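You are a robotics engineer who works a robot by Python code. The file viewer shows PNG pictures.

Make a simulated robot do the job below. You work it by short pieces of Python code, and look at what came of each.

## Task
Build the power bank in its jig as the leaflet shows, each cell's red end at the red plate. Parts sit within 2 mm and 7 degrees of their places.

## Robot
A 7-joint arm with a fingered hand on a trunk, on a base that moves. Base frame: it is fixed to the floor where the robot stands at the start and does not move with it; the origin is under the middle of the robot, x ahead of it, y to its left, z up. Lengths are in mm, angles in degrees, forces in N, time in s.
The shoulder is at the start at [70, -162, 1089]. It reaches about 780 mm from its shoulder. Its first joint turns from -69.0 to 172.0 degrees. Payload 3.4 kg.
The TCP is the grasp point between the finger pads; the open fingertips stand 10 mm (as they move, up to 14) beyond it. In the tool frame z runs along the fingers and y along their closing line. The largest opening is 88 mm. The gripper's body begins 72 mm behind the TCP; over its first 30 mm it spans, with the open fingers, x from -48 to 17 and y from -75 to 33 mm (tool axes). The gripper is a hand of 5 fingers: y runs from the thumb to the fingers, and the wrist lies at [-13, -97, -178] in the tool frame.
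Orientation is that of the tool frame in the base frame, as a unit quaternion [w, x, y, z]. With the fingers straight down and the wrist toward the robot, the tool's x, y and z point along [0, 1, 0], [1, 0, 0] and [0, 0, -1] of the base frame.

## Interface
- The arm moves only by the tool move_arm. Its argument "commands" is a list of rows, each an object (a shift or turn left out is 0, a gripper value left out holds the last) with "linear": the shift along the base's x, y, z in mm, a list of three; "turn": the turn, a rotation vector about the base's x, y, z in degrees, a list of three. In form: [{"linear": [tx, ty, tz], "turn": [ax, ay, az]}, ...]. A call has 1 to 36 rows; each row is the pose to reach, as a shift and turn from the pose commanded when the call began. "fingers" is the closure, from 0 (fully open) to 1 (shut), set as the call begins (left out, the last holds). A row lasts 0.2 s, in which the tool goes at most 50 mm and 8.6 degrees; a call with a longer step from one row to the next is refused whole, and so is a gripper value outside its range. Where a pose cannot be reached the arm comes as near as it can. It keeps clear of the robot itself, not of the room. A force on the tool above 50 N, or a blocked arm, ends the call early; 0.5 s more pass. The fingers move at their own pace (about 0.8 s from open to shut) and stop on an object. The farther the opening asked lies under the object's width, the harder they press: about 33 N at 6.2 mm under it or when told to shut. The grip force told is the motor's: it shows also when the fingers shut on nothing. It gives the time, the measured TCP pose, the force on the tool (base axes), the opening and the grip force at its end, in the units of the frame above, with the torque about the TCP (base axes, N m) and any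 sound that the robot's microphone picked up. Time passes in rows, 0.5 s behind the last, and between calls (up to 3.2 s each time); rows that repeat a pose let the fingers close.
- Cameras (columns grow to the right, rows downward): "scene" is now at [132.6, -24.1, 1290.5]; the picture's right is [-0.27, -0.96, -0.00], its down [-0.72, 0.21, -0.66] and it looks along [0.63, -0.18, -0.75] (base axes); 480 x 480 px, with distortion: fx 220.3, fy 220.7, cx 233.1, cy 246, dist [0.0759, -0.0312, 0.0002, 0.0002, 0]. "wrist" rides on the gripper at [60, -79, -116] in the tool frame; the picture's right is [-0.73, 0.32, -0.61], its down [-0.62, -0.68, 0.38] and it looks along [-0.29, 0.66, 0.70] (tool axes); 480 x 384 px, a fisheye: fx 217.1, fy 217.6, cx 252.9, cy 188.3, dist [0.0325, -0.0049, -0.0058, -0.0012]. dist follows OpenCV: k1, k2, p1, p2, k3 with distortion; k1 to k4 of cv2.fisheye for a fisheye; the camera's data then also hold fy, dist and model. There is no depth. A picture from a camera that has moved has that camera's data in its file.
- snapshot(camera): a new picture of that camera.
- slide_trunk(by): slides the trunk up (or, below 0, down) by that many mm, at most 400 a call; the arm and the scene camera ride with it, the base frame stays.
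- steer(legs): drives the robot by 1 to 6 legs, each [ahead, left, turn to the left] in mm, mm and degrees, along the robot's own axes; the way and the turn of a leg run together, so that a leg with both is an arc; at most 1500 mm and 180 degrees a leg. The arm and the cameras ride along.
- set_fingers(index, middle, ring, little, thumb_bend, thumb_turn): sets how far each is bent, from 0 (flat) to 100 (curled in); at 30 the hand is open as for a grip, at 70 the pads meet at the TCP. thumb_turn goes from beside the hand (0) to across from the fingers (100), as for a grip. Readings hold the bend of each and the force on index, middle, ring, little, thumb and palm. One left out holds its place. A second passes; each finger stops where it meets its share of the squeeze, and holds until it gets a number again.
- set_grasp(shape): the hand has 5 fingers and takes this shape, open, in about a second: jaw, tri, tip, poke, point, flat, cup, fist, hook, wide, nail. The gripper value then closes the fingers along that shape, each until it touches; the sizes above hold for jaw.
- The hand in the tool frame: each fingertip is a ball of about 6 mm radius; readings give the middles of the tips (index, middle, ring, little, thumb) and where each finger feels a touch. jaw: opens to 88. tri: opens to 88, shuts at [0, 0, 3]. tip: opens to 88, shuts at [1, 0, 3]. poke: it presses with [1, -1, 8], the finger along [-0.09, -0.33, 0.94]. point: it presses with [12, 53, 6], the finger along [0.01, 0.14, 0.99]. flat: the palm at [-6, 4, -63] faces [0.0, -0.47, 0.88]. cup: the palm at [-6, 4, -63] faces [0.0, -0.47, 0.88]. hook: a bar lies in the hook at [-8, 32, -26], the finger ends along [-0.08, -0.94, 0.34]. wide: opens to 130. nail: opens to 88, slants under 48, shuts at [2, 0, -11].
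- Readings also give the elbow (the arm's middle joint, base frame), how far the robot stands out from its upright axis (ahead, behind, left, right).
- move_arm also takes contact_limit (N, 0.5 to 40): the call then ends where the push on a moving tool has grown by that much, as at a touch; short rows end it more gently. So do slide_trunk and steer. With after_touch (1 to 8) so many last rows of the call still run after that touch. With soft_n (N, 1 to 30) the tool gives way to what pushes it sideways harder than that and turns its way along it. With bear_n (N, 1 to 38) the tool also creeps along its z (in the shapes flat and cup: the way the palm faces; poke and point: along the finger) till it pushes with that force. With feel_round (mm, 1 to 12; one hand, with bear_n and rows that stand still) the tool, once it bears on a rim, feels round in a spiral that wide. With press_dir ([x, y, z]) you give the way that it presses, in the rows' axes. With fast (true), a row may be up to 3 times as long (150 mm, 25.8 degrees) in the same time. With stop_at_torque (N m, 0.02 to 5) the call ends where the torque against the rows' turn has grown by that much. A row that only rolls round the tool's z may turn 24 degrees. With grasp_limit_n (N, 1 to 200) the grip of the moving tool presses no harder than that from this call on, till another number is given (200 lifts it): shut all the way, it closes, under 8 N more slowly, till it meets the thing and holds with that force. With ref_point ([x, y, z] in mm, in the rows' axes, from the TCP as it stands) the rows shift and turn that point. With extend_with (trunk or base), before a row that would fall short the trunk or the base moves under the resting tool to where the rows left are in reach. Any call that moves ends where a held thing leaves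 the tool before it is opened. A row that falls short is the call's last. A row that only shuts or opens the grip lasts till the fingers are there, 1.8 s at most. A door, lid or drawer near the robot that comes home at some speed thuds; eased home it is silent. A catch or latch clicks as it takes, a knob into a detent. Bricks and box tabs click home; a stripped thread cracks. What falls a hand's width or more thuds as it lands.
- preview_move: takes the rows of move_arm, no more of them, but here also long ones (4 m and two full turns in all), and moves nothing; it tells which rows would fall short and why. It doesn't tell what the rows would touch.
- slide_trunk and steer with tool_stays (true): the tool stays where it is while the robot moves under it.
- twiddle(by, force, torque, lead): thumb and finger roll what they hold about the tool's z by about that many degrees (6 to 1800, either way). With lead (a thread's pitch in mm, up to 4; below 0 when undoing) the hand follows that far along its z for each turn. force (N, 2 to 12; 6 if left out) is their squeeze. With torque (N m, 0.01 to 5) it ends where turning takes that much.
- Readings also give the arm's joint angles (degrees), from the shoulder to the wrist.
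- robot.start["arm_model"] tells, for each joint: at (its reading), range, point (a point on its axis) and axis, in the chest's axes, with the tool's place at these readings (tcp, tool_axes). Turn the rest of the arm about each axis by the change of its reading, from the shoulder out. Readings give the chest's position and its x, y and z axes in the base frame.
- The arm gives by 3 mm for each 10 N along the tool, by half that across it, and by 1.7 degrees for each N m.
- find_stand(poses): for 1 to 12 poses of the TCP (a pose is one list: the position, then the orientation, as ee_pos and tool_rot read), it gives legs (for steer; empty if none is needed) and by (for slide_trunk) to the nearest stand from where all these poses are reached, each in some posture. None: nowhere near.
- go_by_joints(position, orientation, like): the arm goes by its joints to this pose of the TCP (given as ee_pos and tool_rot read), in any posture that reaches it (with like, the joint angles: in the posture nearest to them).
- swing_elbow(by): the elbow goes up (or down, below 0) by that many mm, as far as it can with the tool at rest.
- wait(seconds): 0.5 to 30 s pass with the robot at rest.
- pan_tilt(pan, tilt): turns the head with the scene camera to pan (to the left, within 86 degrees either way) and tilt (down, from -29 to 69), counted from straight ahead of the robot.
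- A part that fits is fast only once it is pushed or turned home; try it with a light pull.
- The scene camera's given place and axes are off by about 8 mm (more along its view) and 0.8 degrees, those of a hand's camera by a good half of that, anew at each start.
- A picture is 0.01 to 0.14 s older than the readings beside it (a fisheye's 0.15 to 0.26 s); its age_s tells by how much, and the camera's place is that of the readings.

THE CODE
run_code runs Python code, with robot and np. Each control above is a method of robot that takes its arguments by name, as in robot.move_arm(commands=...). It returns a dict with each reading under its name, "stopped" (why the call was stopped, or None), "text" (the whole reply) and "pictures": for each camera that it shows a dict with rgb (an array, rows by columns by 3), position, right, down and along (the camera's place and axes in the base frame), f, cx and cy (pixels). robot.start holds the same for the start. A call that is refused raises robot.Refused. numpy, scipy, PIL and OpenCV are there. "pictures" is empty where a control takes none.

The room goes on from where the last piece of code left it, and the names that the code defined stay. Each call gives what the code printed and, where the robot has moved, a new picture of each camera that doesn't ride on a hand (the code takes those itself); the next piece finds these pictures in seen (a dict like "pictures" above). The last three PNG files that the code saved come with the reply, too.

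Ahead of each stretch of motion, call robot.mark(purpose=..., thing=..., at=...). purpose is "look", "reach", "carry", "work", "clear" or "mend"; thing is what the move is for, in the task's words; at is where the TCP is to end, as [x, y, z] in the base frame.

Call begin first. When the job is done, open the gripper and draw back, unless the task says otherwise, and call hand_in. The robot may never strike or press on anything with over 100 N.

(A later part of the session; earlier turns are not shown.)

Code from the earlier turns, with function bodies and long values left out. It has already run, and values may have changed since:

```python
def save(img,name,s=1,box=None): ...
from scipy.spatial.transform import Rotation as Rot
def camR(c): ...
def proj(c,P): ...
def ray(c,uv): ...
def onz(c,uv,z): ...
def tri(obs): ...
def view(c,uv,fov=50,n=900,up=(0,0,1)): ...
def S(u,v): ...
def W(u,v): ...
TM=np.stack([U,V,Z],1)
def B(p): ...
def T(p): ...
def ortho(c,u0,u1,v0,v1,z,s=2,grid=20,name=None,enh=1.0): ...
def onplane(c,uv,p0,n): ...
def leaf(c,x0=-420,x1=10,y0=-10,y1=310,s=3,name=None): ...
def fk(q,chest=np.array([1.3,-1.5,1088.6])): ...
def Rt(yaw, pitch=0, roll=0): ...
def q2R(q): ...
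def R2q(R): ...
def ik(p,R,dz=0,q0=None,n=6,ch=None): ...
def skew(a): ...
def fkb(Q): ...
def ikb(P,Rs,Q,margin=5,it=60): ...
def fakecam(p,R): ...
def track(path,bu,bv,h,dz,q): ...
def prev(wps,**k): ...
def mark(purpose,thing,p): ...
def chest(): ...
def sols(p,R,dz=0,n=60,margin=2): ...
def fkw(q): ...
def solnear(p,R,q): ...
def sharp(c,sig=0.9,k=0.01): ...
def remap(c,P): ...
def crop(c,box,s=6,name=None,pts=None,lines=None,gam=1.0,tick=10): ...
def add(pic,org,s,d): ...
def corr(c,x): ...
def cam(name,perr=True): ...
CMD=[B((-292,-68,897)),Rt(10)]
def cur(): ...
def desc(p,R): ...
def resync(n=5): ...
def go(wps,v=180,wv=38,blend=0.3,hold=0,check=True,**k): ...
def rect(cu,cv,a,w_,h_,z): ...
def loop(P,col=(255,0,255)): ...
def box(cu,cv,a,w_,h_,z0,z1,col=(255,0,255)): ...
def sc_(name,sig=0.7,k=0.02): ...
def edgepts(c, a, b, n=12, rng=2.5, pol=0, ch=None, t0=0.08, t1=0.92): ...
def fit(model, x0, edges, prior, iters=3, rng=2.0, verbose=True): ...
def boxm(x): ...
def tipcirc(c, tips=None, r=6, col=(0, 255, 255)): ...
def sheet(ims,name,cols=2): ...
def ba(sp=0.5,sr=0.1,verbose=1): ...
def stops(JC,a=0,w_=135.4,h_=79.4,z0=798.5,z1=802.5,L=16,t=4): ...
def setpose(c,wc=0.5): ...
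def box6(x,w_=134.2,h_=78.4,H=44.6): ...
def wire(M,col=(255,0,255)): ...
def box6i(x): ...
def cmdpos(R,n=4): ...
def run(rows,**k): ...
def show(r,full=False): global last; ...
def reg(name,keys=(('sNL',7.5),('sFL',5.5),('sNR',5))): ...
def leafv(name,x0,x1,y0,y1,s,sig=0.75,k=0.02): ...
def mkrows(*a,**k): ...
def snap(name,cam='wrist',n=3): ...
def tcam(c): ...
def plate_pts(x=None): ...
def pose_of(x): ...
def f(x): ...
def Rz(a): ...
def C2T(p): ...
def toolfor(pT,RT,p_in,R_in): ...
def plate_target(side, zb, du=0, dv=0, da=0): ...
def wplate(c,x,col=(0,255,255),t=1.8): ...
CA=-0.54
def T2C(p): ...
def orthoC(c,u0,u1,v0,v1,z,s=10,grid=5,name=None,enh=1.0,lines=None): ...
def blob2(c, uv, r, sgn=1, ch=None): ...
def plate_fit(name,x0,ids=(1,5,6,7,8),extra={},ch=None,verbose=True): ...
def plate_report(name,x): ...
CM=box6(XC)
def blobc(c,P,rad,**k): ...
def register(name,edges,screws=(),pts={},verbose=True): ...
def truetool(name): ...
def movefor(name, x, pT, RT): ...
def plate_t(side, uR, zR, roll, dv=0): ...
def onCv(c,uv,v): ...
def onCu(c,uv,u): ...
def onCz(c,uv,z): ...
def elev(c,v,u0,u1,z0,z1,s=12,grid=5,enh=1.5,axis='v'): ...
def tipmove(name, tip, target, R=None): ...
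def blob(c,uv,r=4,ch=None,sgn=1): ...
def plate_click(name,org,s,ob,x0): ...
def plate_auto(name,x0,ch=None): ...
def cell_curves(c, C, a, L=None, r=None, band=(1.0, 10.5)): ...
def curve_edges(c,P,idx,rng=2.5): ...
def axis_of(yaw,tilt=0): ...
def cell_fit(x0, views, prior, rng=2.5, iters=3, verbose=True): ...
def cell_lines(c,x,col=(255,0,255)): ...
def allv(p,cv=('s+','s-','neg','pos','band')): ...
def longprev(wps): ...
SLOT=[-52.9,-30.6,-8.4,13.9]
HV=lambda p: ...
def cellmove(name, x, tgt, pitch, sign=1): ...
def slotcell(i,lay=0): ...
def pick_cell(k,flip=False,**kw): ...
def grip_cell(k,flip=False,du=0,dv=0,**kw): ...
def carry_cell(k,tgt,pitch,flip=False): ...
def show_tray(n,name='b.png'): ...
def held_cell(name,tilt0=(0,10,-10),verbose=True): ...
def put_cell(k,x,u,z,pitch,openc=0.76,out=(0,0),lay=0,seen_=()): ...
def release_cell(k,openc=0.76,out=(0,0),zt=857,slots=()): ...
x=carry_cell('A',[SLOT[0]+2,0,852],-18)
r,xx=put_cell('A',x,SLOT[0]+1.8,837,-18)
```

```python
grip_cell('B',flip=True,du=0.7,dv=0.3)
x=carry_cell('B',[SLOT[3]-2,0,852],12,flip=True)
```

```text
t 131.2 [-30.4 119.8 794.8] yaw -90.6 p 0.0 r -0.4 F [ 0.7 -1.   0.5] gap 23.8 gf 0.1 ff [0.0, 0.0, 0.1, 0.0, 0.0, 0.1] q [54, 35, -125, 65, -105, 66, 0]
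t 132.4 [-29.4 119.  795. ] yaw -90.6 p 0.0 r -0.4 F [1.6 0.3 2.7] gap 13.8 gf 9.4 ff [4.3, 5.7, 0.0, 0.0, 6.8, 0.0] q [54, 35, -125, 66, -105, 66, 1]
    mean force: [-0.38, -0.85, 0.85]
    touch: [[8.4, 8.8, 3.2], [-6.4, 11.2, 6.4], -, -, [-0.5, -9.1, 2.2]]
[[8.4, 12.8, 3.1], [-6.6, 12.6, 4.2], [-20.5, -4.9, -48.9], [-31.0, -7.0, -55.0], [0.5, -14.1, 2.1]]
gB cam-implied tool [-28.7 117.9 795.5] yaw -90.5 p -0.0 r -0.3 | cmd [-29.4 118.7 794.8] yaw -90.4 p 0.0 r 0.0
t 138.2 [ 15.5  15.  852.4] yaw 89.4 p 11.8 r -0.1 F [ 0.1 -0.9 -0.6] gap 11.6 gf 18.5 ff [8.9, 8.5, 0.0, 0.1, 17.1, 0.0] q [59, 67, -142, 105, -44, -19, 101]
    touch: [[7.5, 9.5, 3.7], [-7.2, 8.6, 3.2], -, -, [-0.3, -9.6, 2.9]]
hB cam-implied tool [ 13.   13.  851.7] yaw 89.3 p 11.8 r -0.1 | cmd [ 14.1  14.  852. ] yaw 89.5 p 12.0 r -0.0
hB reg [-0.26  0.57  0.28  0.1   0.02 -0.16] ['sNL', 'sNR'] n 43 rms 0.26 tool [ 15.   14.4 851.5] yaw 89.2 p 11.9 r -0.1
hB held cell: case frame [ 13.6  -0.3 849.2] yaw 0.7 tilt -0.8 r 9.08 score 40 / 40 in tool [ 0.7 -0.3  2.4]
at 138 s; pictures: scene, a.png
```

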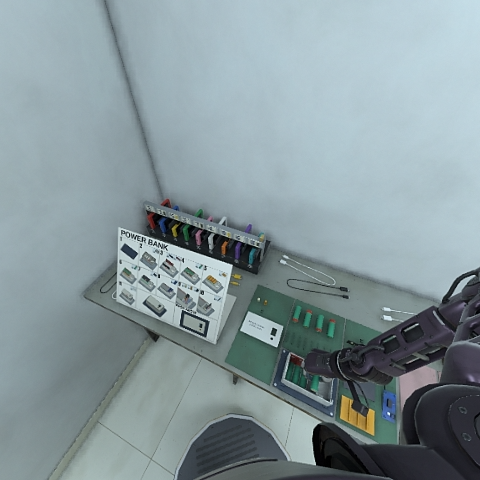

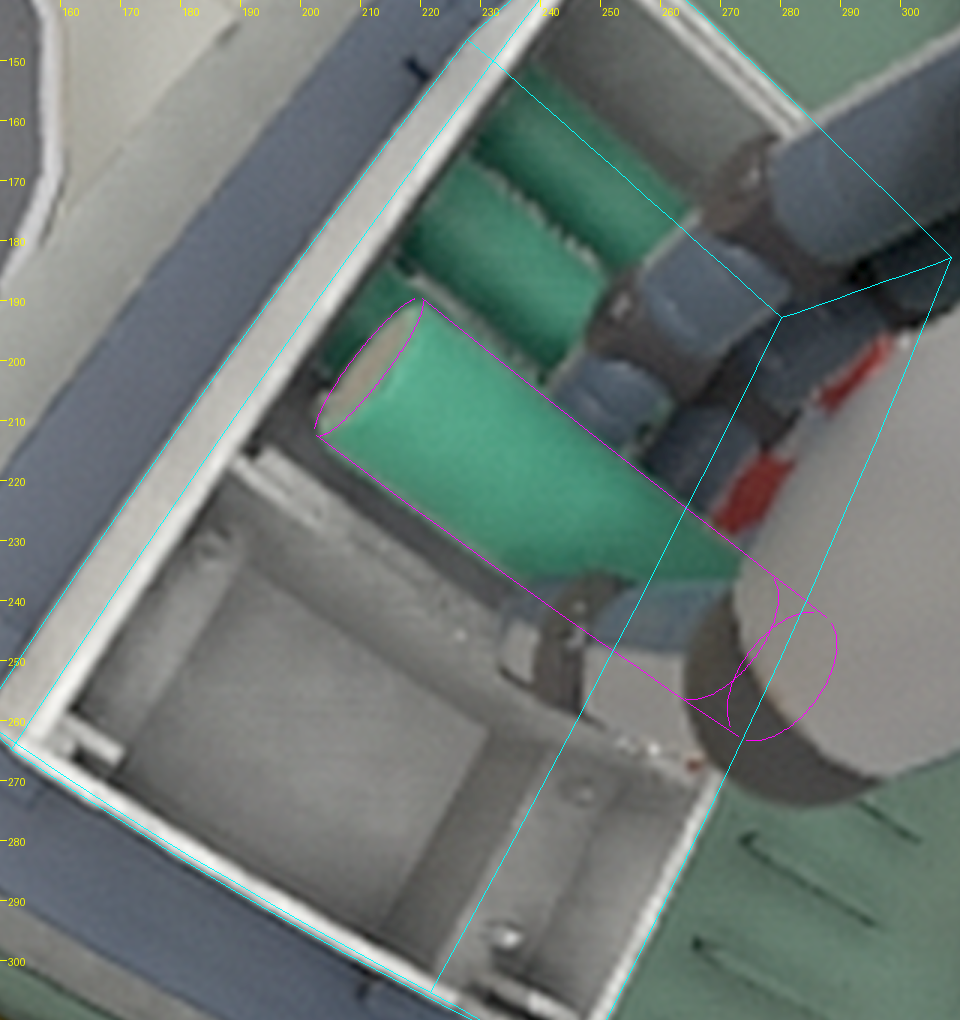

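```python
r,xx=put_cell('B',x,SLOT[3]-1.8,838.5,12)
if T2C(xx[:3])[2]<841.5 and abs(T2C(xx[:3])[1])<1.8: release_cell('B',out=(10,0),zt=862,slots=[(0,0),(1,0),(2,0),(3,0)])
```

```text
t 139.3 [ 13.3  14.4 840.4] yaw 89.0 p 12.3 r -0.2 F [-1.6  0.1 -0.7] gap 11.3 gf 14.1 ff [7.3, 6.6, 0.0, 0.0, 13.5, 0.1] q [53, 67, -135, 103, -41, -18, 97]
    touch: [[7.2, 8.5, 2.3], [-7.9, 9.4, 3.7], -, -, [0.2, -8.7, 3.2]]
dB cam-implied tool [ 11.2  13.1 841.2] yaw 89.0 p 12.2 r -0.4 | cmd [ 12.5  13.9 841.3] yaw 89.0 p 12.1 r -0.6
dB reg [-0.05  0.3  -0.47  0.05  0.02 -0.12] ['sNL', 'sNR'] n 43 rms 0.28 tool [ 13.   13.8 841. ] yaw 88.9 p 12.2 r -0.3
dB held cell: case frame [ 11.4  -0.1 838.6] yaw 0.0 tilt 2.1 r 8.73 score 40 / 40 in tool [-0.1 -0.   2.4]
t 140.7 [ 13.2  14.1 840.7] yaw 89.0 p 12.2 r -0.3 F [-0.3  0.1 -0.7] gap 20.2 gf 0.1 ff [0.0, 0.1, 0.1, 0.0, 0.0, 0.0] q [53, 67, -135, 103, -41, -18, 97]
    mean force: [-0.12, 0.06, -0.11]
t 141.6 [ 24.6  12.5 862.3] yaw 89.0 p 12.2 r -0.5 F [-0.4  0.8 -0.5] gap 20.2 gf 0.1 ff [0.0, 0.0, 0.0, 0.0, 0.1, 0.1] q [55, 72, -135, 107, -36, -17, 89]
oB cam-implied tool [ 21.   13.2 861.2] yaw 89.0 p 12.1 r -0.3 | cmd [ 22.5  13.9 862. ] yaw 89.0 p 12.1 r -0.6
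oB reg [ 0.38  0.49  0.84  0.11 -0.01 -0.08] ['sNL', 'sNR'] n 43 rms 0.41 tool [ 23.   13.9 861.2] yaw 88.9 p 12.2 r -0.4
at 142 s; pictures: scene, a.png
```

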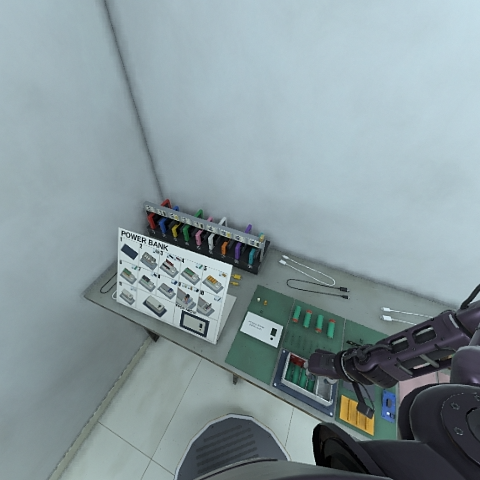

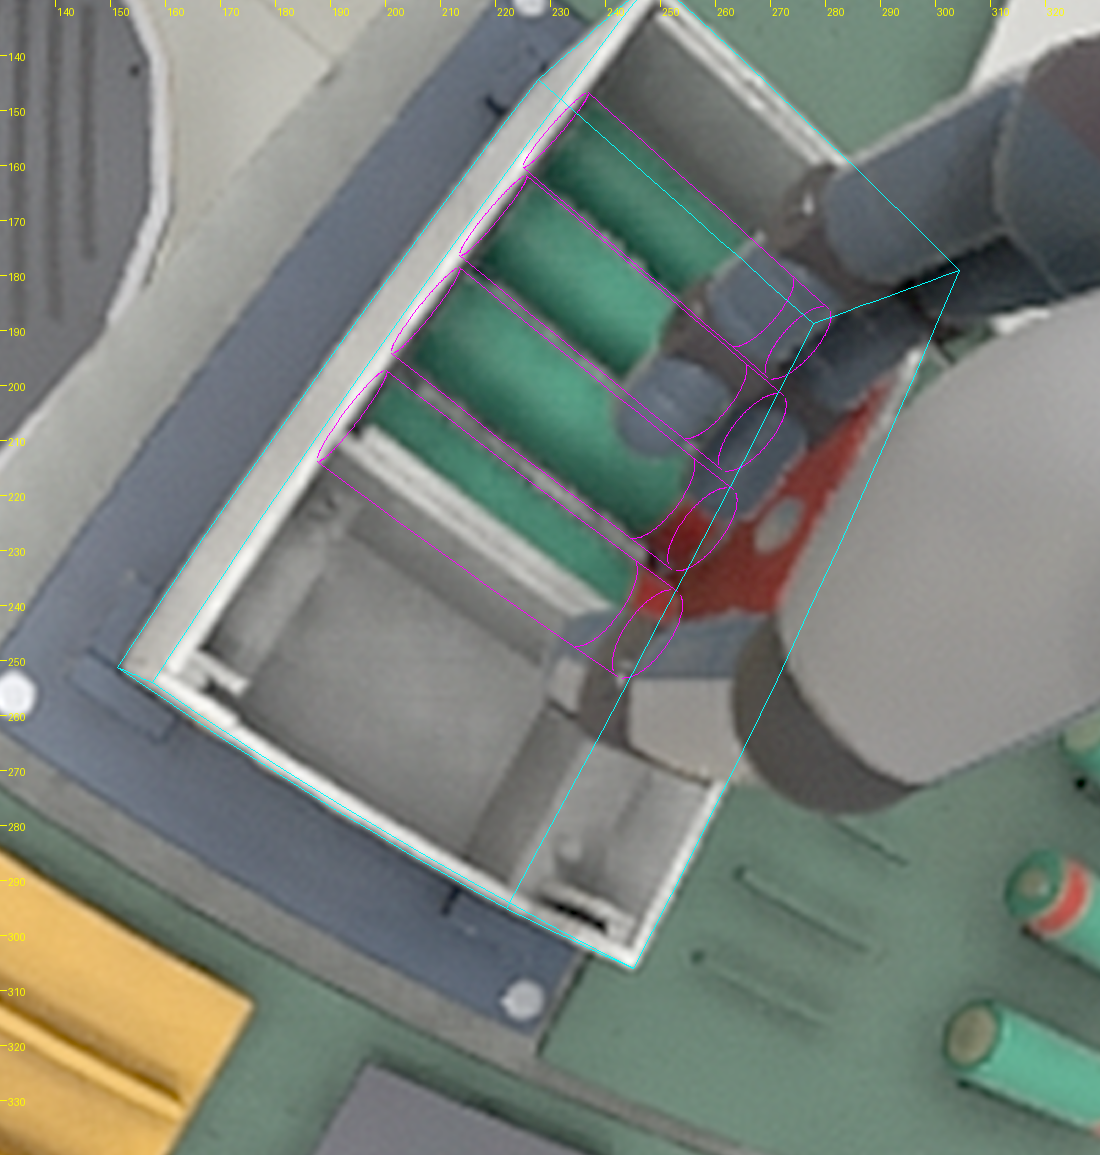

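```python
crop(sc_('k5'),(0,110,120,250),8,'a.png',gam=1.5)
sheet([crop(sc_('c8'),(255,255,345,365),6.5,gam=1.6),crop(sc_('k9'),(0,60,130,210),5,gam=1.6)],'b.png')
crop(sc_('oB'),(60,240,230,384),7,'c.png',gam=1.5)
```

```text
at 142 s; pictures: a.png, b.png, c.png
```

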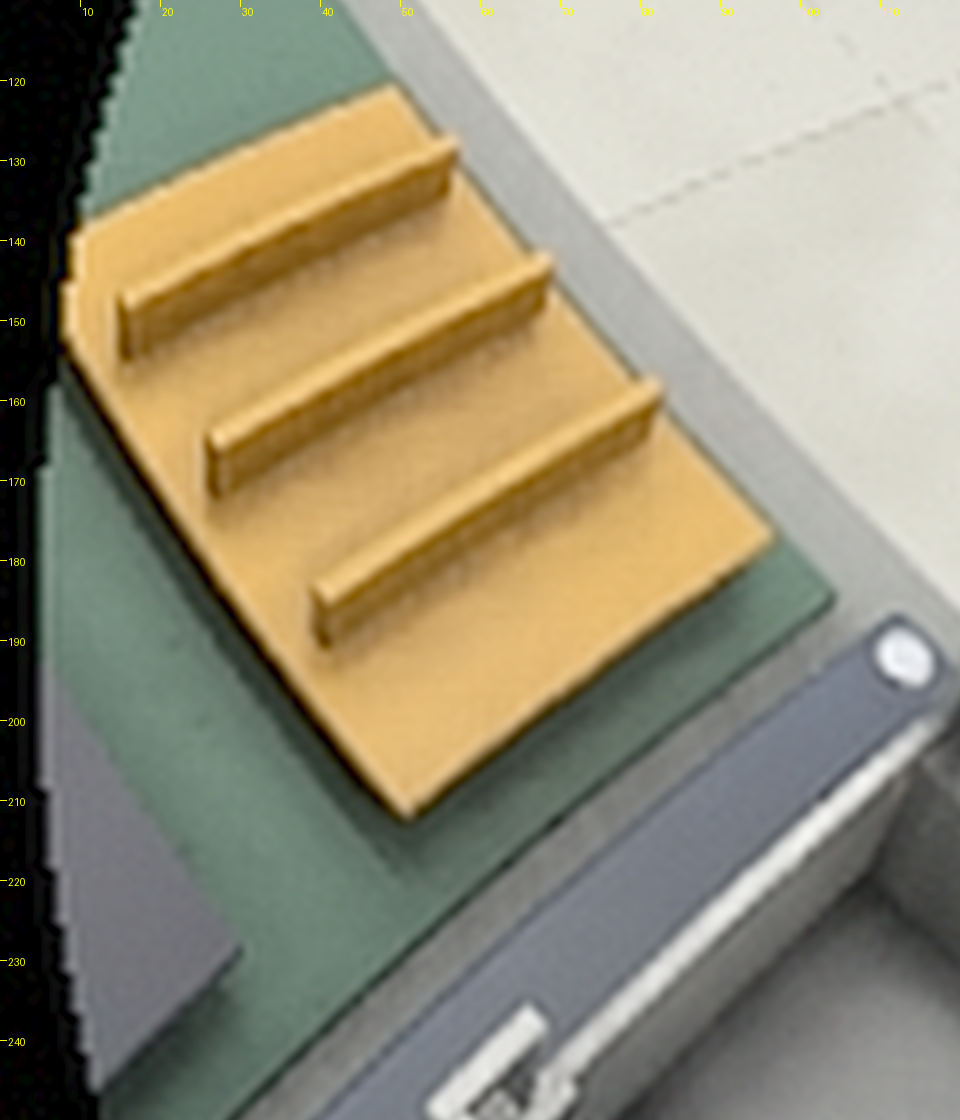

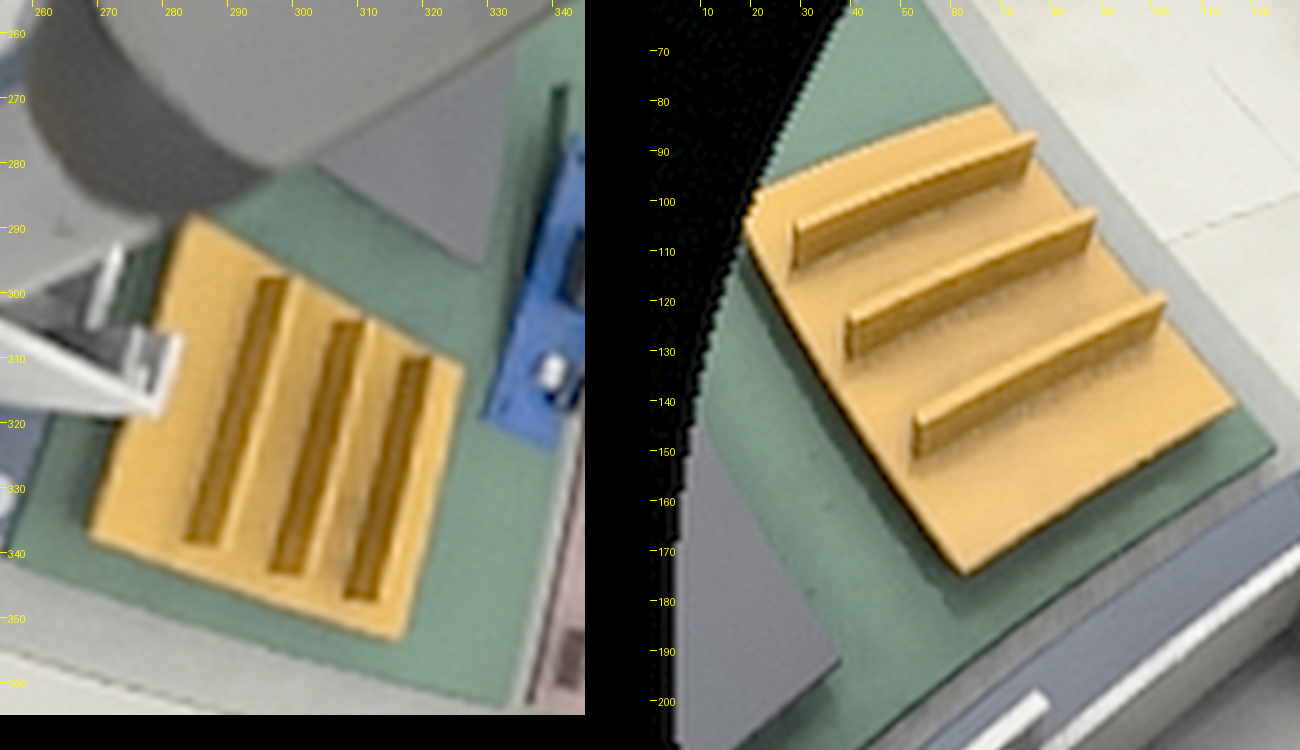

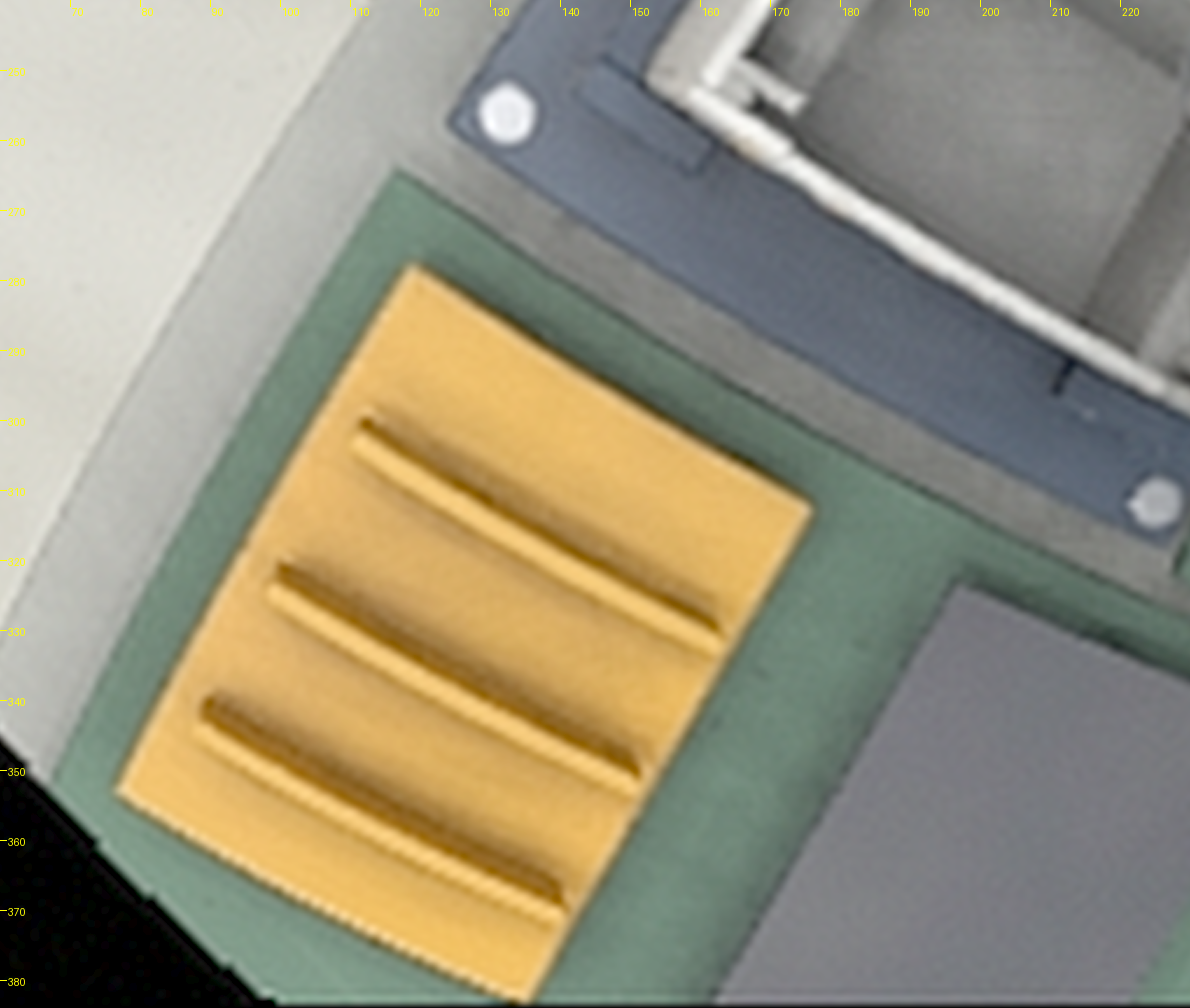

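```python
def T3(*obs):
    p,e=tri([(cam(n),np.array(org,float)+np.array(xy,float)/s) for n,org,s,xy in obs]); return T(p).round(1),e
K5=('k5',(0,110),8); OB=('oB',(60,240),7); K9=('k9',(-130,60),5); C8=('c8',(255,255),6.5)
print('NL',T3(K5+((776,538),),OB+((412,262),),K9+((1237,404),),C8+((87,535),)))
print('FL',T3(K5+((409,815),),OB+((815,510),),K9+((965,573),),C8+((191,212),)))
print('NR',T3(K5+((394,84),),OB+((115,792),),K9+((993,101),),C8+((404,639),)))
print('rib1 near top',T3(K5+((657,386),),OB+((355,441),),K9+((1162,294),)))
print('rib1 far top',T3(K5+((322,592),),OB+((722,644),),K9+((920,417),)))
print('rib2 near top',T3(K5+((549,261),),OB+((270,588),),K9+((1092,212),)))
print('rib2 far top',T3(K5+((216,439),),OB+((637,786),),K9+((851,316),)))
print('rib3 near top',T3(K5+((454,144),),OB+((197,726),),K9+((1032,136),)))
print('rib3 far top',T3(K5+((127,298),),OB+((565,916),),K9+((799,226),)))
print('pad NL',T3(K5+((240,946),),OB+((958,583),),K9+((840,660),)))
ims=[ortho(sc_(k),90,250,-50,110,791.3,4.3,10,None,enh=1.3) for k in ('oB','r3','k1','s2')]
sheet(ims,'a.png')
```

```text
NL (array([103.7, -36.9, 791. ]), [0.2, 0.2, 0.16, 0.16])
FL (array([103.8,  21.3, 792.2]), [0.4, 0.57, 0.06, 0.36])
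NR (array([188.8, -37.3, 792.3]), [0.38, 0.36, 0.29, 0.65])
rib1 near top (array([124.2, -32.4, 800.5]), [0.14, 0.11, 0.22])
rib1 far top (array([123.9,  16.5, 801.5]), [0.24, 0.16, 0.13])
rib2 near top (array([146.3, -32.7, 800.2]), [0.09, 0.08, 0.16])
rib2 far top (array([146.3,  16.1, 801.1]), [0.13, 0.04, 0.12])
rib3 near top (array([168.3, -32.8, 800.2]), [0.1, 0.03, 0.08])
rib3 far top (array([167.8,  16.1, 801.5]), [0.13, 0.18, 0.27])
pad NL (array([104.8,  43.7, 791.8]), [0.19, 0.01, 0.18])
at 142 s; pictures: a.png
```

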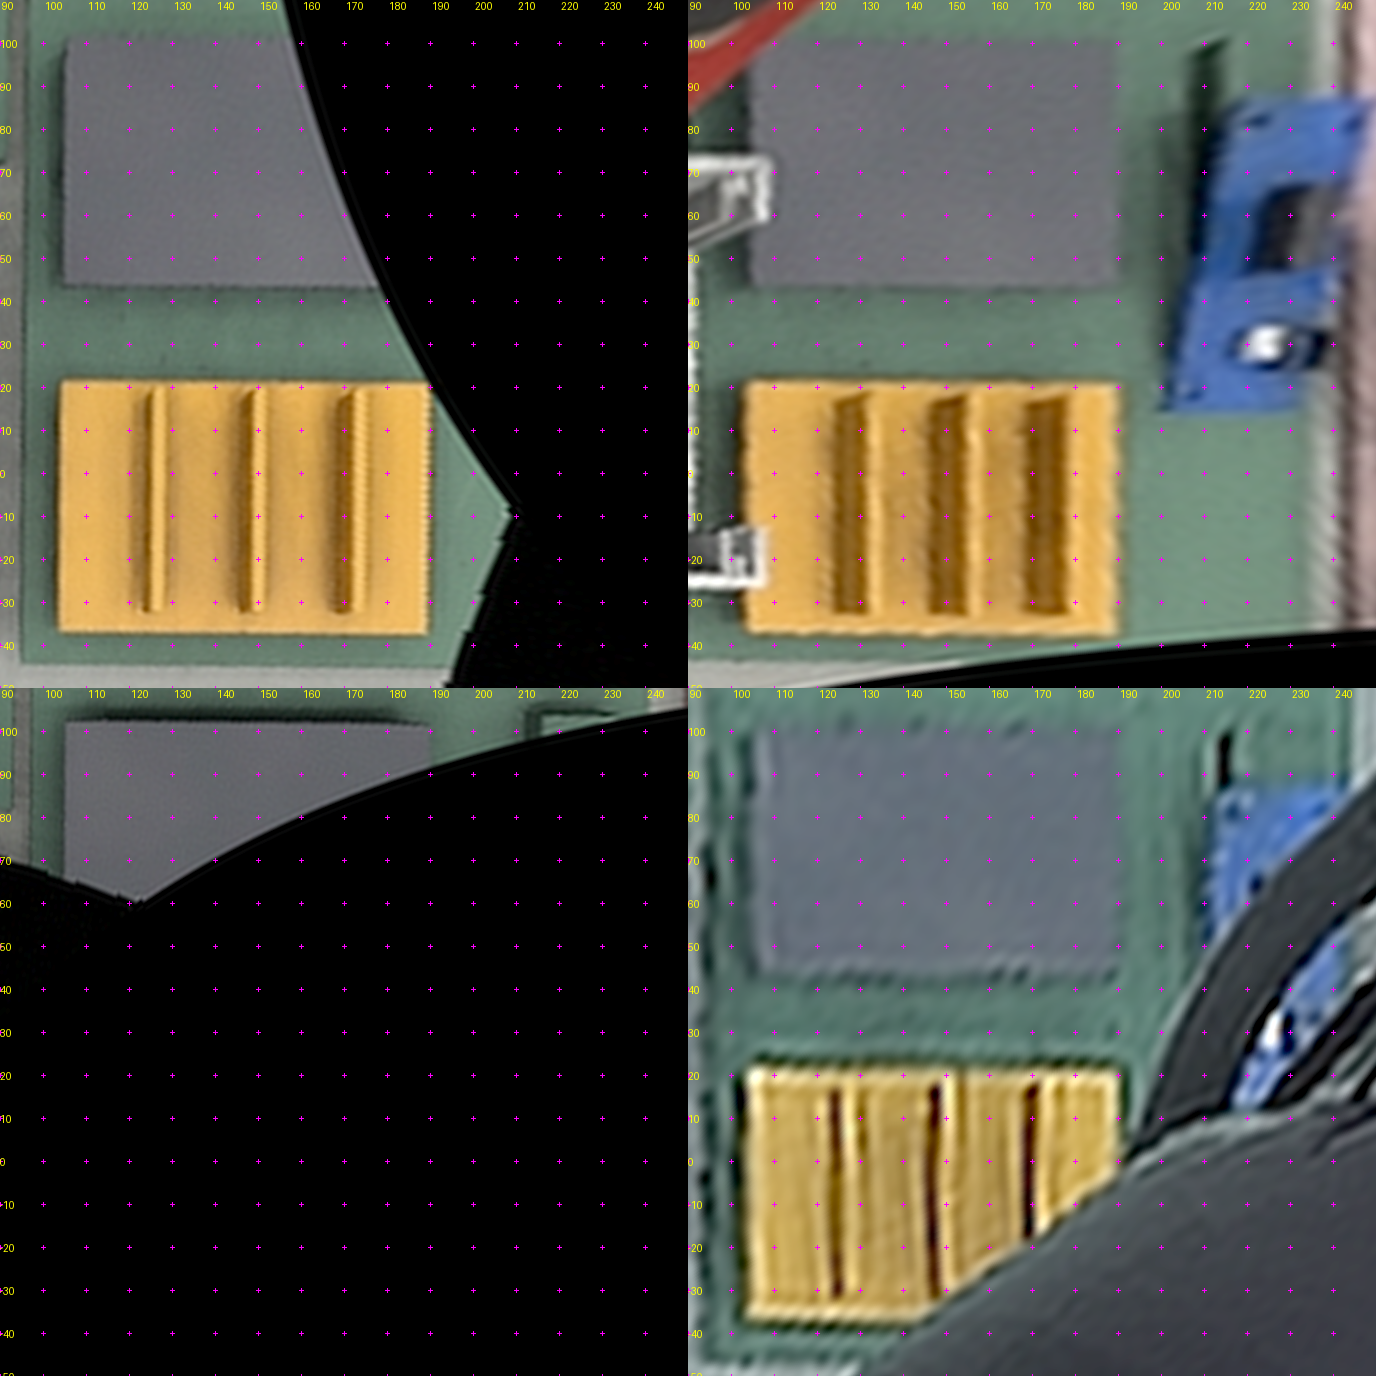

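```python
SP=np.array([146.3,-8.1,791.8])
def spacer_m(x,W_=85.0,D_=58.3):
    R=Rot.from_euler('ZYX',x[3:6],degrees=True).as_matrix(); d={}
    if len(x)>6: W_,D_=x[6:8]
    for n,(sx,sy) in zip(('NL','NR','FR','FL'),((-1,-1),(1,-1),(1,1),(-1,1))): d[n]=x[:3]+R@[sx*W_/2,sy*D_/2,0]; d['b'+n]=x[:3]+R@[sx*W_/2,sy*D_/2,-1.8]
    for i,u in enumerate((-22.15,0,22.15)):
        for s,du in (('l',-1.5),('r',1.5)):
            for e,v in (('n',-24.6),('f',24.6)): d['r%d%s%s'%(i+1,s,e)]=x[:3]+R@[u+du,v,9.0]; d['q%d%s%s'%(i+1,s,e)]=x[:3]+R@[u+du,v,0]
    return d
def spacer_lines(x,col=(255,0,255)):
    M=spacer_m(x); L=loop([M[k] for k in ('NL','NR','FR','FL')],col)
    for i in (1,2,3): L+=loop([M['r%d%s'%(i,k)] for k in ('ln','rn','rf','lf')],col)
    return L
mark('reach','orange spacer',SP+[0,0,8.8])
r=go([((80,5,866),Rt(89.7,5)),((SP[0],SP[1],850),Rt(89.7)),((SP[0],SP[1],828),None,80)],v=160,blend=0.3,fingers=0.35)
print(r['fingertips'])
c=snap('sp1'); register('sp1',[('bNR','bFR',dict(t0=0.2,t1=0.7)),('tNL','tNR',dict(t0=0.1,t1=0.9))],('sNR',))
xs=np.r_[SP,-0.3,0,0]
crop(sc_('sp1'),(110,110,330,350),5,'a.png',lines=spacer_lines(xs)+wire(CM,(0,255,255)),gam=1.1)
```

```text
t 143.6 [147.   -8.  828.1] yaw 89.8 p -0.2 r -0.1 F [-0.2  0.5  0.3] gap 58.5 gf 0.1 ff [0.0, 0.0, 0.0, 0.0, 0.0, 0.0] q [18, 73, -118, 80, -119, -41, 164]
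[[6.4, 35.0, 4.1], [-6.7, 35.6, 3.8], [-21.7, -5.7, -45.7], [-29.9, -6.0, -51.8], [0.1, -34.5, 3.3]]
sp1 cam-implied tool [146.3  -9.9 827.3] yaw 89.8 p -0.3 r 0.1 | cmd [146.3  -8.1 828. ] yaw 89.7 p 0.0 r -0.0
sp1 reg [ 0.01 -1.44  0.29 -0.06  0.01  0.03] ['sNR'] n 18 rms 1.23 tool [145.4  -9.6 828.2] yaw 89.8 p -0.3 r -0.0
at 144 s; pictures: scene, a.png
```

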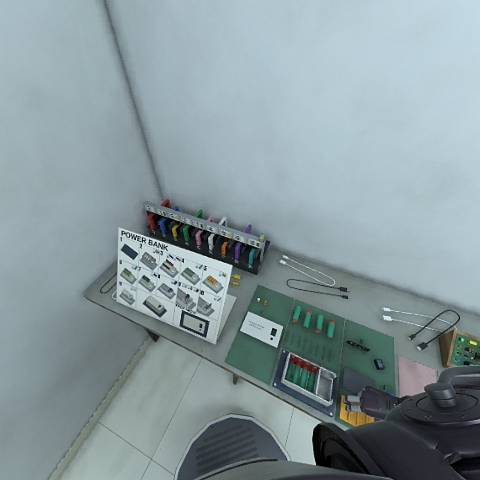

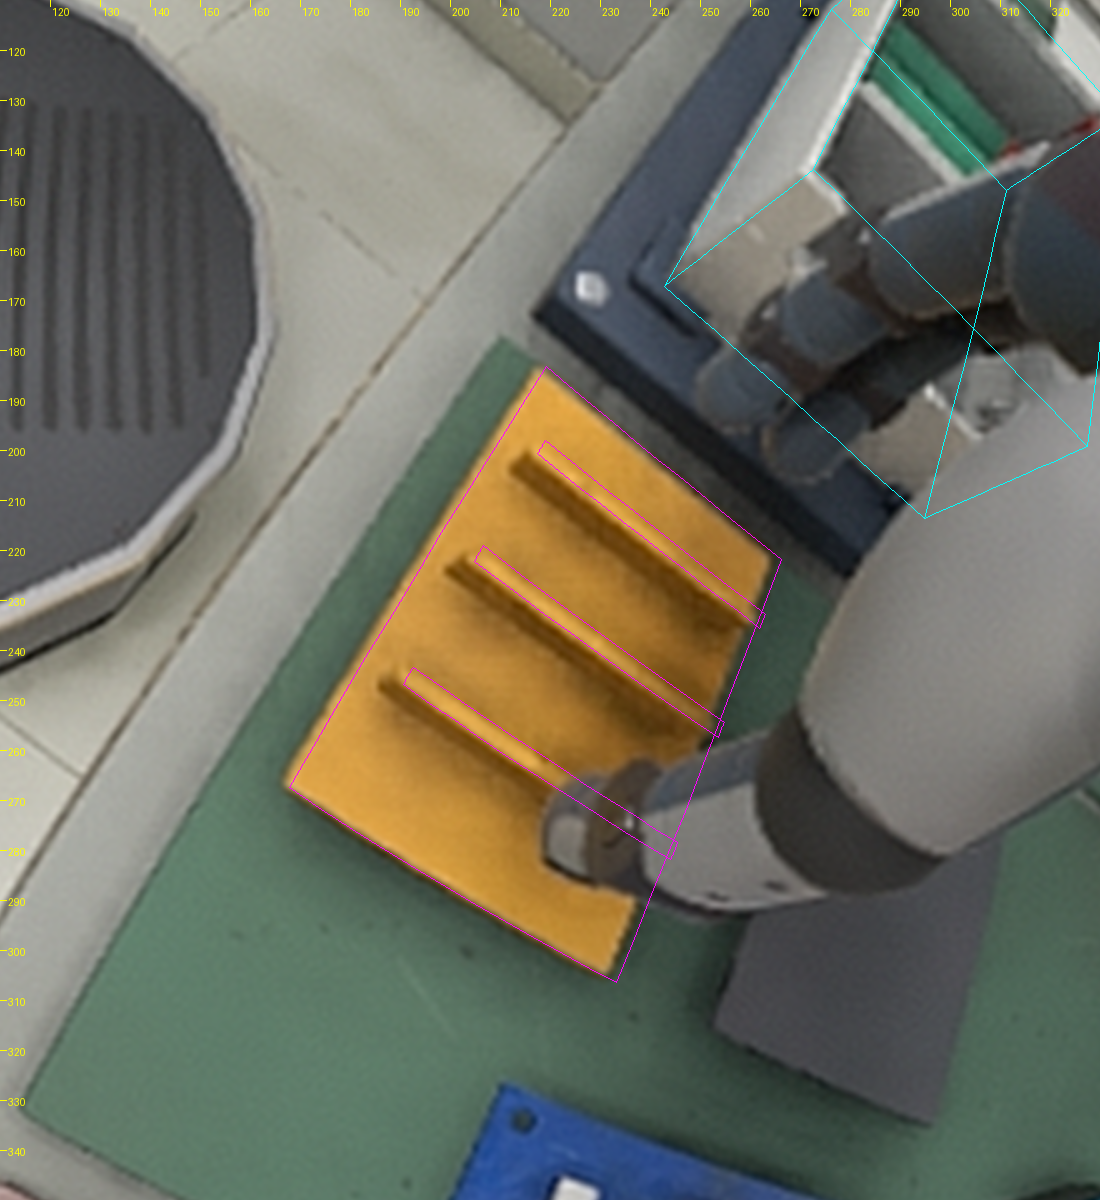

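```python
OCH=(1,0,-1)
def SE(p): return [(p,'NL','NR',dict(ch=OCH)),(p,'NL','FL',dict(ch=OCH)),(p,'NR','FR',dict(ch=OCH)),(p,'FL','FR',dict(ch=OCH,t1=0.55,n=6)),(p,'FL','FR',dict(ch=OCH,t0=0.85,t1=0.97,n=3))]
xs=fit(spacer_m,list(xs)+[85,58.3],SE('sp1'),[3,3,0.5,1,.1,.1,1,1],rng=3)
pw,Rw=truetool('sp1'); d=xs[:3]-T(pw); print(d.round(1))
tg=T(CMD[0])+[d[0],d[1],0]; tg[2]=801.3
r=go([(tg,Rt(89.7))],v=40,blend=0.1,contact_limit=5)
r=run([{}],fingers=0.57); print(r['fingertips'])
c=snap('sp2')
mark('carry','orange spacer',C2T([-19.5,0,833]))
r=go([(tg+[0,0,15],None,40),(tg+[-10,0,68],None,120),(C2T([-19.5,0,868]),Rt(89.5,-8))],v=150,blend=0.3); print(r['fingertips'])
c=snap('sp3')
G90s=[('bNL','bNR',dict(t0=0.2,t1=0.85)),('tNR','tFR',dict(t0=0.02,t1=0.12,n=3)),('tNL','bNL',dict(t1=0.5,n=4)),('iNL','iNR',dict(t0=0.5,t1=0.95))]
register('sp3',G90s,('sNL','sNR'))
crop(sc_('sp3'),(110,130,330,370),5,'a.png',lines=wire(CM,(0,255,255)),gam=1.1)
```

```text
fit [146.79  -9.56 791.61  -0.35  -0.     0.    84.    57.58]
   [('sp1', 'NL', 'NR', 12, 0.01), ('sp1', 'NL', 'FL', 12, -0.0), ('sp1', 'NR', 'FR', 12, -0.01), ('sp1', 'FL', 'FR', 5, -0.09), ('sp1', 'FL', 'FR', 3, -0.09)]
[  1.4   0.1 -36.6]
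t 145.1 [148.8  -8.5 801.2] yaw 89.9 p -0.2 r -0.1 F [ 0.  -0.1 -0.4] gap 58.5 gf 0.1 ff [0.0, 0.1, 0.1, 0.0, 0.1, 0.0] q [16, 67, -118, 71, -119, -44, 167]
t 146.4 [148.9  -8.4 801.3] yaw 89.9 p -0.1 r -0.1 F [ 0.5 -0.7 -0.1] gap 34.5 gf 11.9 ff [13.9, 11.4, 0.0, 0.0, 25.0, 0.1] q [16, 67, -118, 71, -119, -44, 167]
    mean force: [0.09, 0.17, -0.27]
    touch: [[7.0, 22.1, 3.2], [-7.5, 23.2, 2.5], -, -, [0.1, -25.4, 3.2]]
[[7.2, 25.6, 2.8], [-7.3, 26.1, 3.0], [-21.7, -4.6, -49.6], [-31.2, -6.0, -54.3], [-0.5, -28.3, 3.1]]
sp2 cam-implied tool [148.2  -8.7 802.4] yaw 89.8 p -0.1 r -0.0 | cmd [147.7  -8.  801.3] yaw 89.7 p 0.0 r -0.0
t 149.2 [-17.4  15.4 868.1] yaw 89.4 p -8.2 r -0.1 F [-0.5 -0.6 -0.2] gap 40.7 gf 12.0 ff [5.9, 3.4, 0.1, 0.0, 9.2, 0.0] q [29, 74, -107, 99, -110, -22, 155]
    touch: [[7.0, 21.2, 3.3], [-6.9, 22.0, 2.7], -, -, [0.2, -25.3, 1.8]]
[[7.2, 25.6, 2.8], [-7.1, 25.7, 3.0], [-20.7, -3.8, -54.6], [-31.1, -5.2, -58.8], [0.6, -30.4, 1.3]]
sp3 cam-implied tool [-19.1  15.6 868.9] yaw 89.4 p -8.4 r -0.0 | cmd [-17.3  14.3 868. ] yaw 89.5 p -8.0 r -0.0
sp3 reg [ 0.52  1.11 -0.91  0.08  0.05 -0.03] ['sNL', 'sNR'] n 29 rms 0.32 tool [-16.7  16.2 868.6] yaw 89.4 p -8.3 r -0.0
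at 149 s; pictures: scene, a.png
```

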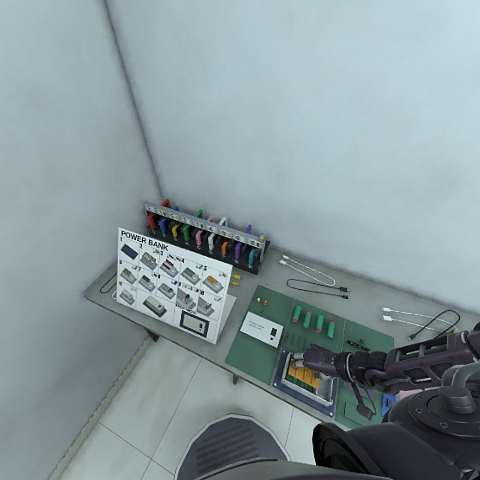

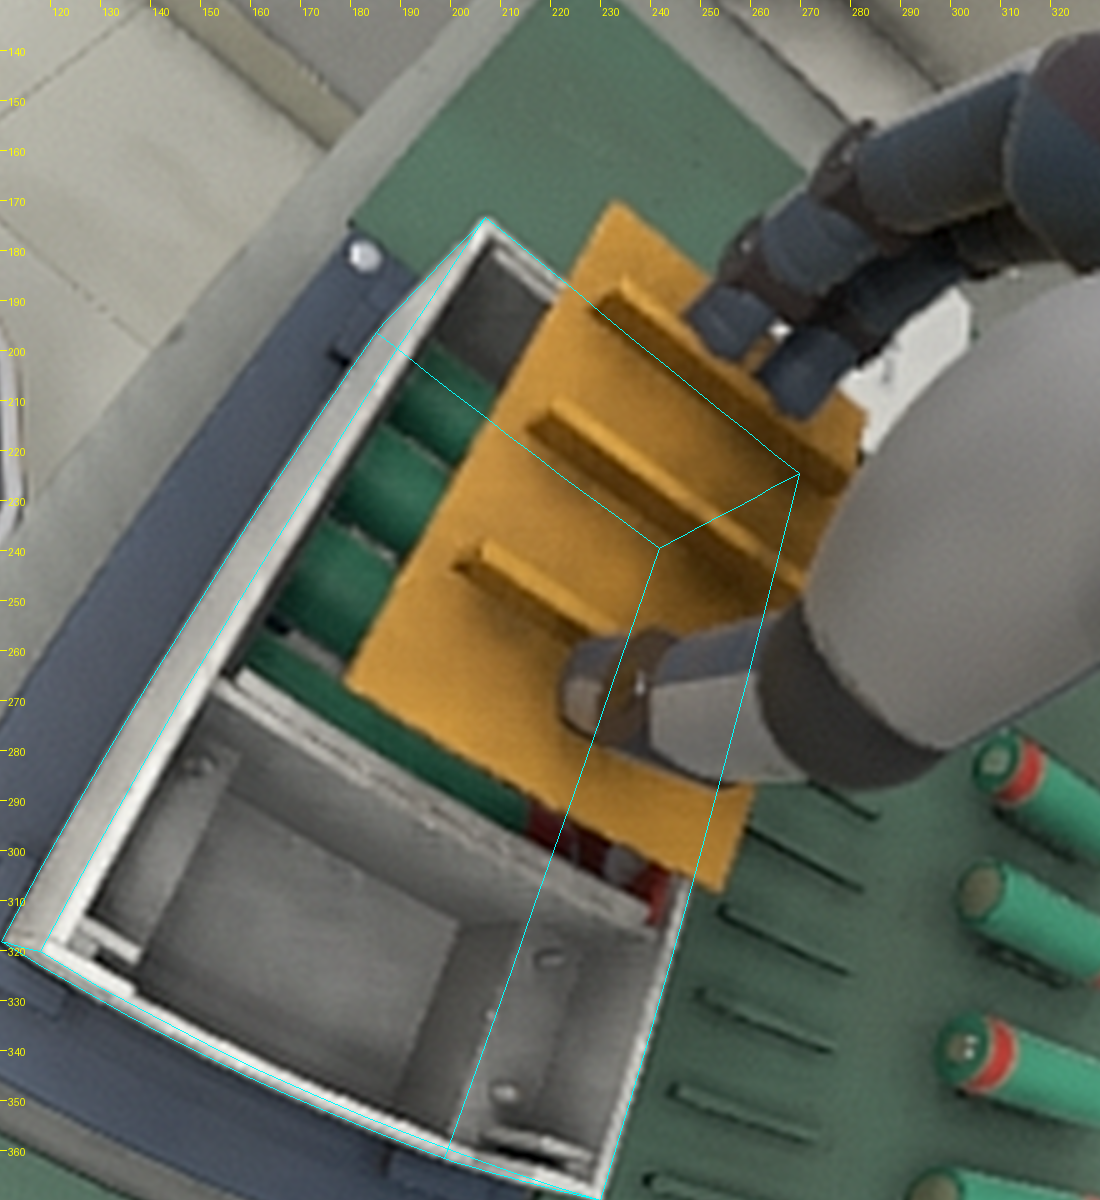

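```python
def SH(p): return [(p,'NL','NR',dict(ch=OCH,n=16)),(p,'NL','FL',dict(ch=OCH,t0=0.04,t1=0.3,n=5)),(p,'NL','FL',dict(ch=OCH,t0=0.85,t1=0.97,n=3)),(p,'NR','FR',dict(ch=OCH)),(p,'FL','FR',dict(ch=OCH,t0=0.88,t1=0.98,n=4)),(p,'FL','FR',dict(ch=OCH,t0=0.02,t1=0.1,n=3))]
def spacer_held(n,x0=None):
    pw,Rw=truetool(n); e=Rot.from_matrix(TM.T@Rw@Rt(90).T@TM).as_euler('ZYX',degrees=True)
    x0=np.r_[T(pw+Rw@[0,-1.5,9.5]),e,84.6,58.0] if x0 is None else x0
    x=fit(spacer_m,x0,SH(n),[2,2,1,3,4,6,.3,.3],rng=4,iters=4,verbose=False)
    x=fit(spacer_m,np.r_[x[:6],84.6,58],SH(n),[2,2,1,3,4,6,.3,.3],rng=1.5,iters=2)
    M=spacer_m(x); print({k:T2C(M[k]).round(1).tolist() for k in ('NL','NR','FR','FL')},'centre',T2C(x[:3]).round(1),'in tool',(Rw.T@(B(x[:3])-pw)).round(1))
    return x
xs=spacer_held('sp3')
crop(sc_('sp3'),(160,160,300,320),7,'a.png',lines=spacer_lines(xs),gam=1.1)
```

```text
fit [-15.03  16.05 859.41   0.41   7.54  -0.14  84.64  57.95]
   [('sp3', 'NL', 'NR', 16, 0.0), ('sp3', 'NL', 'FL', 5, 0.0), ('sp3', 'NL', 'FL', 3, -0.11), ('sp3', 'NR', 'FR', 12, -0.01), ('sp3', 'FL', 'FR', 4, 0.04), ('sp3', 'FL', 'FR', 3, -0.2)]
{'NL': [-58.7, -27.9, 865.0], 'NR': [25.2, -26.5, 853.9], 'FR': [24.3, 31.5, 853.8], 'FL': [-59.6, 30.1, 864.9]} centre [-17.2   1.8 859.4] in tool [ 0.1 -2.9  8.9]
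at 149 s; pictures: a.png
```

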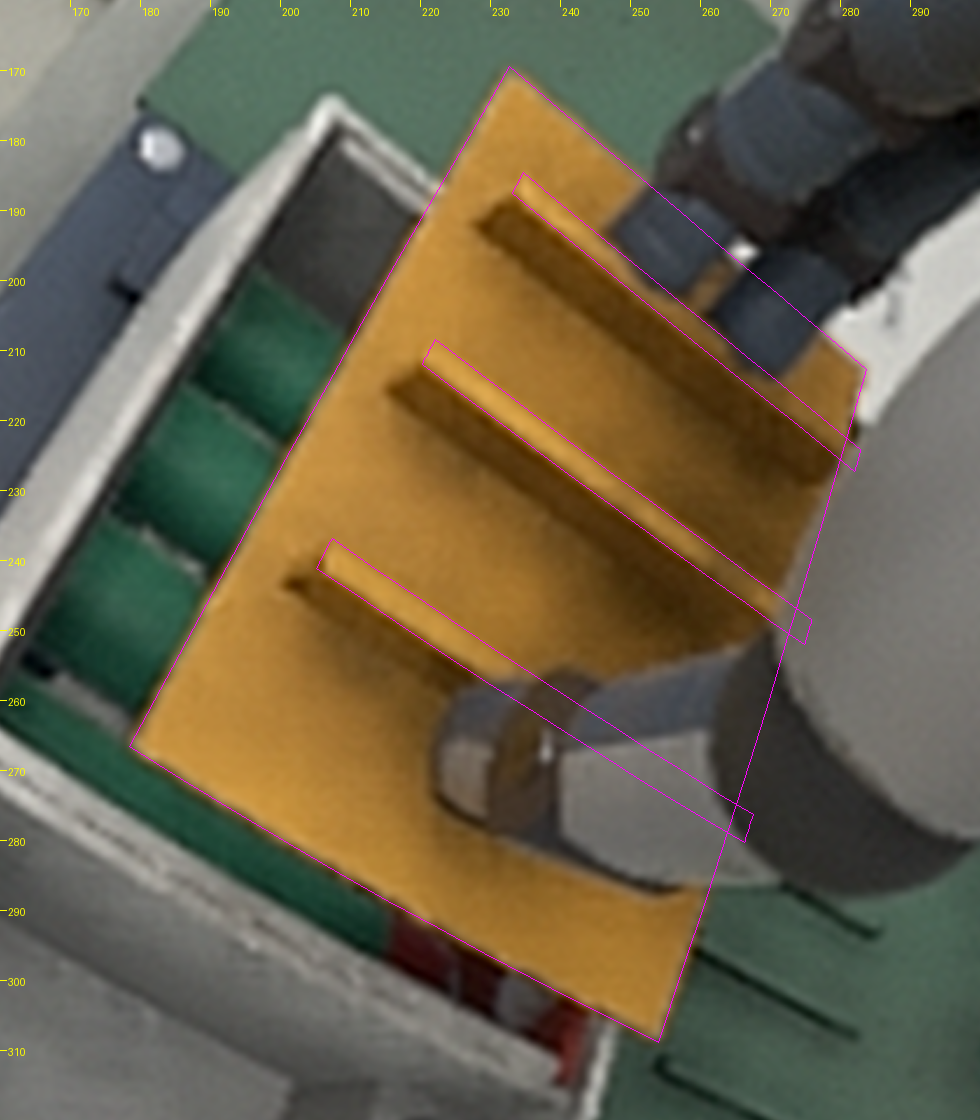

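```python
def partmove(n,x,cC,yaw=0,tilt=0,roll=0):
    # x: part pose (table frame; ZYX angles) in picture n; target centre in the case frame
    pw,Rw=truetool(n); Rp=TM@Rot.from_euler('ZYX',x[3:6],degrees=True).as_matrix(); Rt_=TM@Rot.from_euler('ZYX',[CA+yaw,tilt,roll],degrees=True).as_matrix()
    dR=Rt_@Rp.T; pn=B(C2T(cC))+dR@(pw-B(x[:3])); return T(CMD[0]+pn-pw),dR@CMD[1]
ws=[partmove('sp3',xs,[-20.3,0,846],0,9),partmove('sp3',xs,[-20.3,0,838],0,9)]
go([ws[0]+(40,),ws[1]+(20,)],wv=10,blend=0,contact_limit=3)
snap('sp4'); register('sp4',G90s,('sNL','sNR')); xs=spacer_held('sp4')
crop(sc_('sp4'),(150,140,310,320),6,'a.png',lines=spacer_lines(xs)+wire(CM,(0,255,255)),gam=1.1)
```

```text
t 150.7 [-20.4  13.  845.7] yaw 88.8 p -9.3 r -0.2 F [ 0.6 -0.4  0. ] gap 39.8 gf 12.0 ff [8.7, 5.5, 0.1, 0.0, 14.2, 0.0] q [27, 69, -108, 94, -110, -26, 156]
    touch: [[7.1, 22.0, 3.9], [-7.8, 22.4, 3.0], -, -, [0.3, -25.5, 3.0]]
sp4 cam-implied tool [-20.9  12.8 847.4] yaw 88.7 p -9.2 r 0.0 | cmd [-20.2  12.5 846.6] yaw 88.5 p -9.5 r -0.1
sp4 reg [ 1.04  0.03 -0.54  0.01  0.08 -0.09] ['sNL', 'sNR'] n 29 rms 0.38 tool [-20.3  13.3 847.3] yaw 88.7 p -9.2 r 0.1
fit [-19.03  13.14 838.13  -0.18   8.39   0.02  84.61  58.  ]
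   [('sp4', 'NL', 'NR', 16, 0.0), ('sp4', 'NL', 'FL', 5, -0.01), ('sp4', 'NL', 'FL', 3, -0.09), ('sp4', 'NR', 'FR', 12, 0.02), ('sp4', 'FL', 'FR', 4, -0.01), ('sp4', 'FL', 'FR', 3, -0.1)]
{'NL': [-62.8, -30.4, 844.3], 'NR': [20.9, -29.9, 832.0], 'FR': [20.5, 28.1, 832.0], 'FL': [-63.2, 27.6, 844.3]} centre [-21.2  -1.2 838.1] in tool [ 0.2 -2.7  8.8]
at 151 s; pictures: scene, a.png
```

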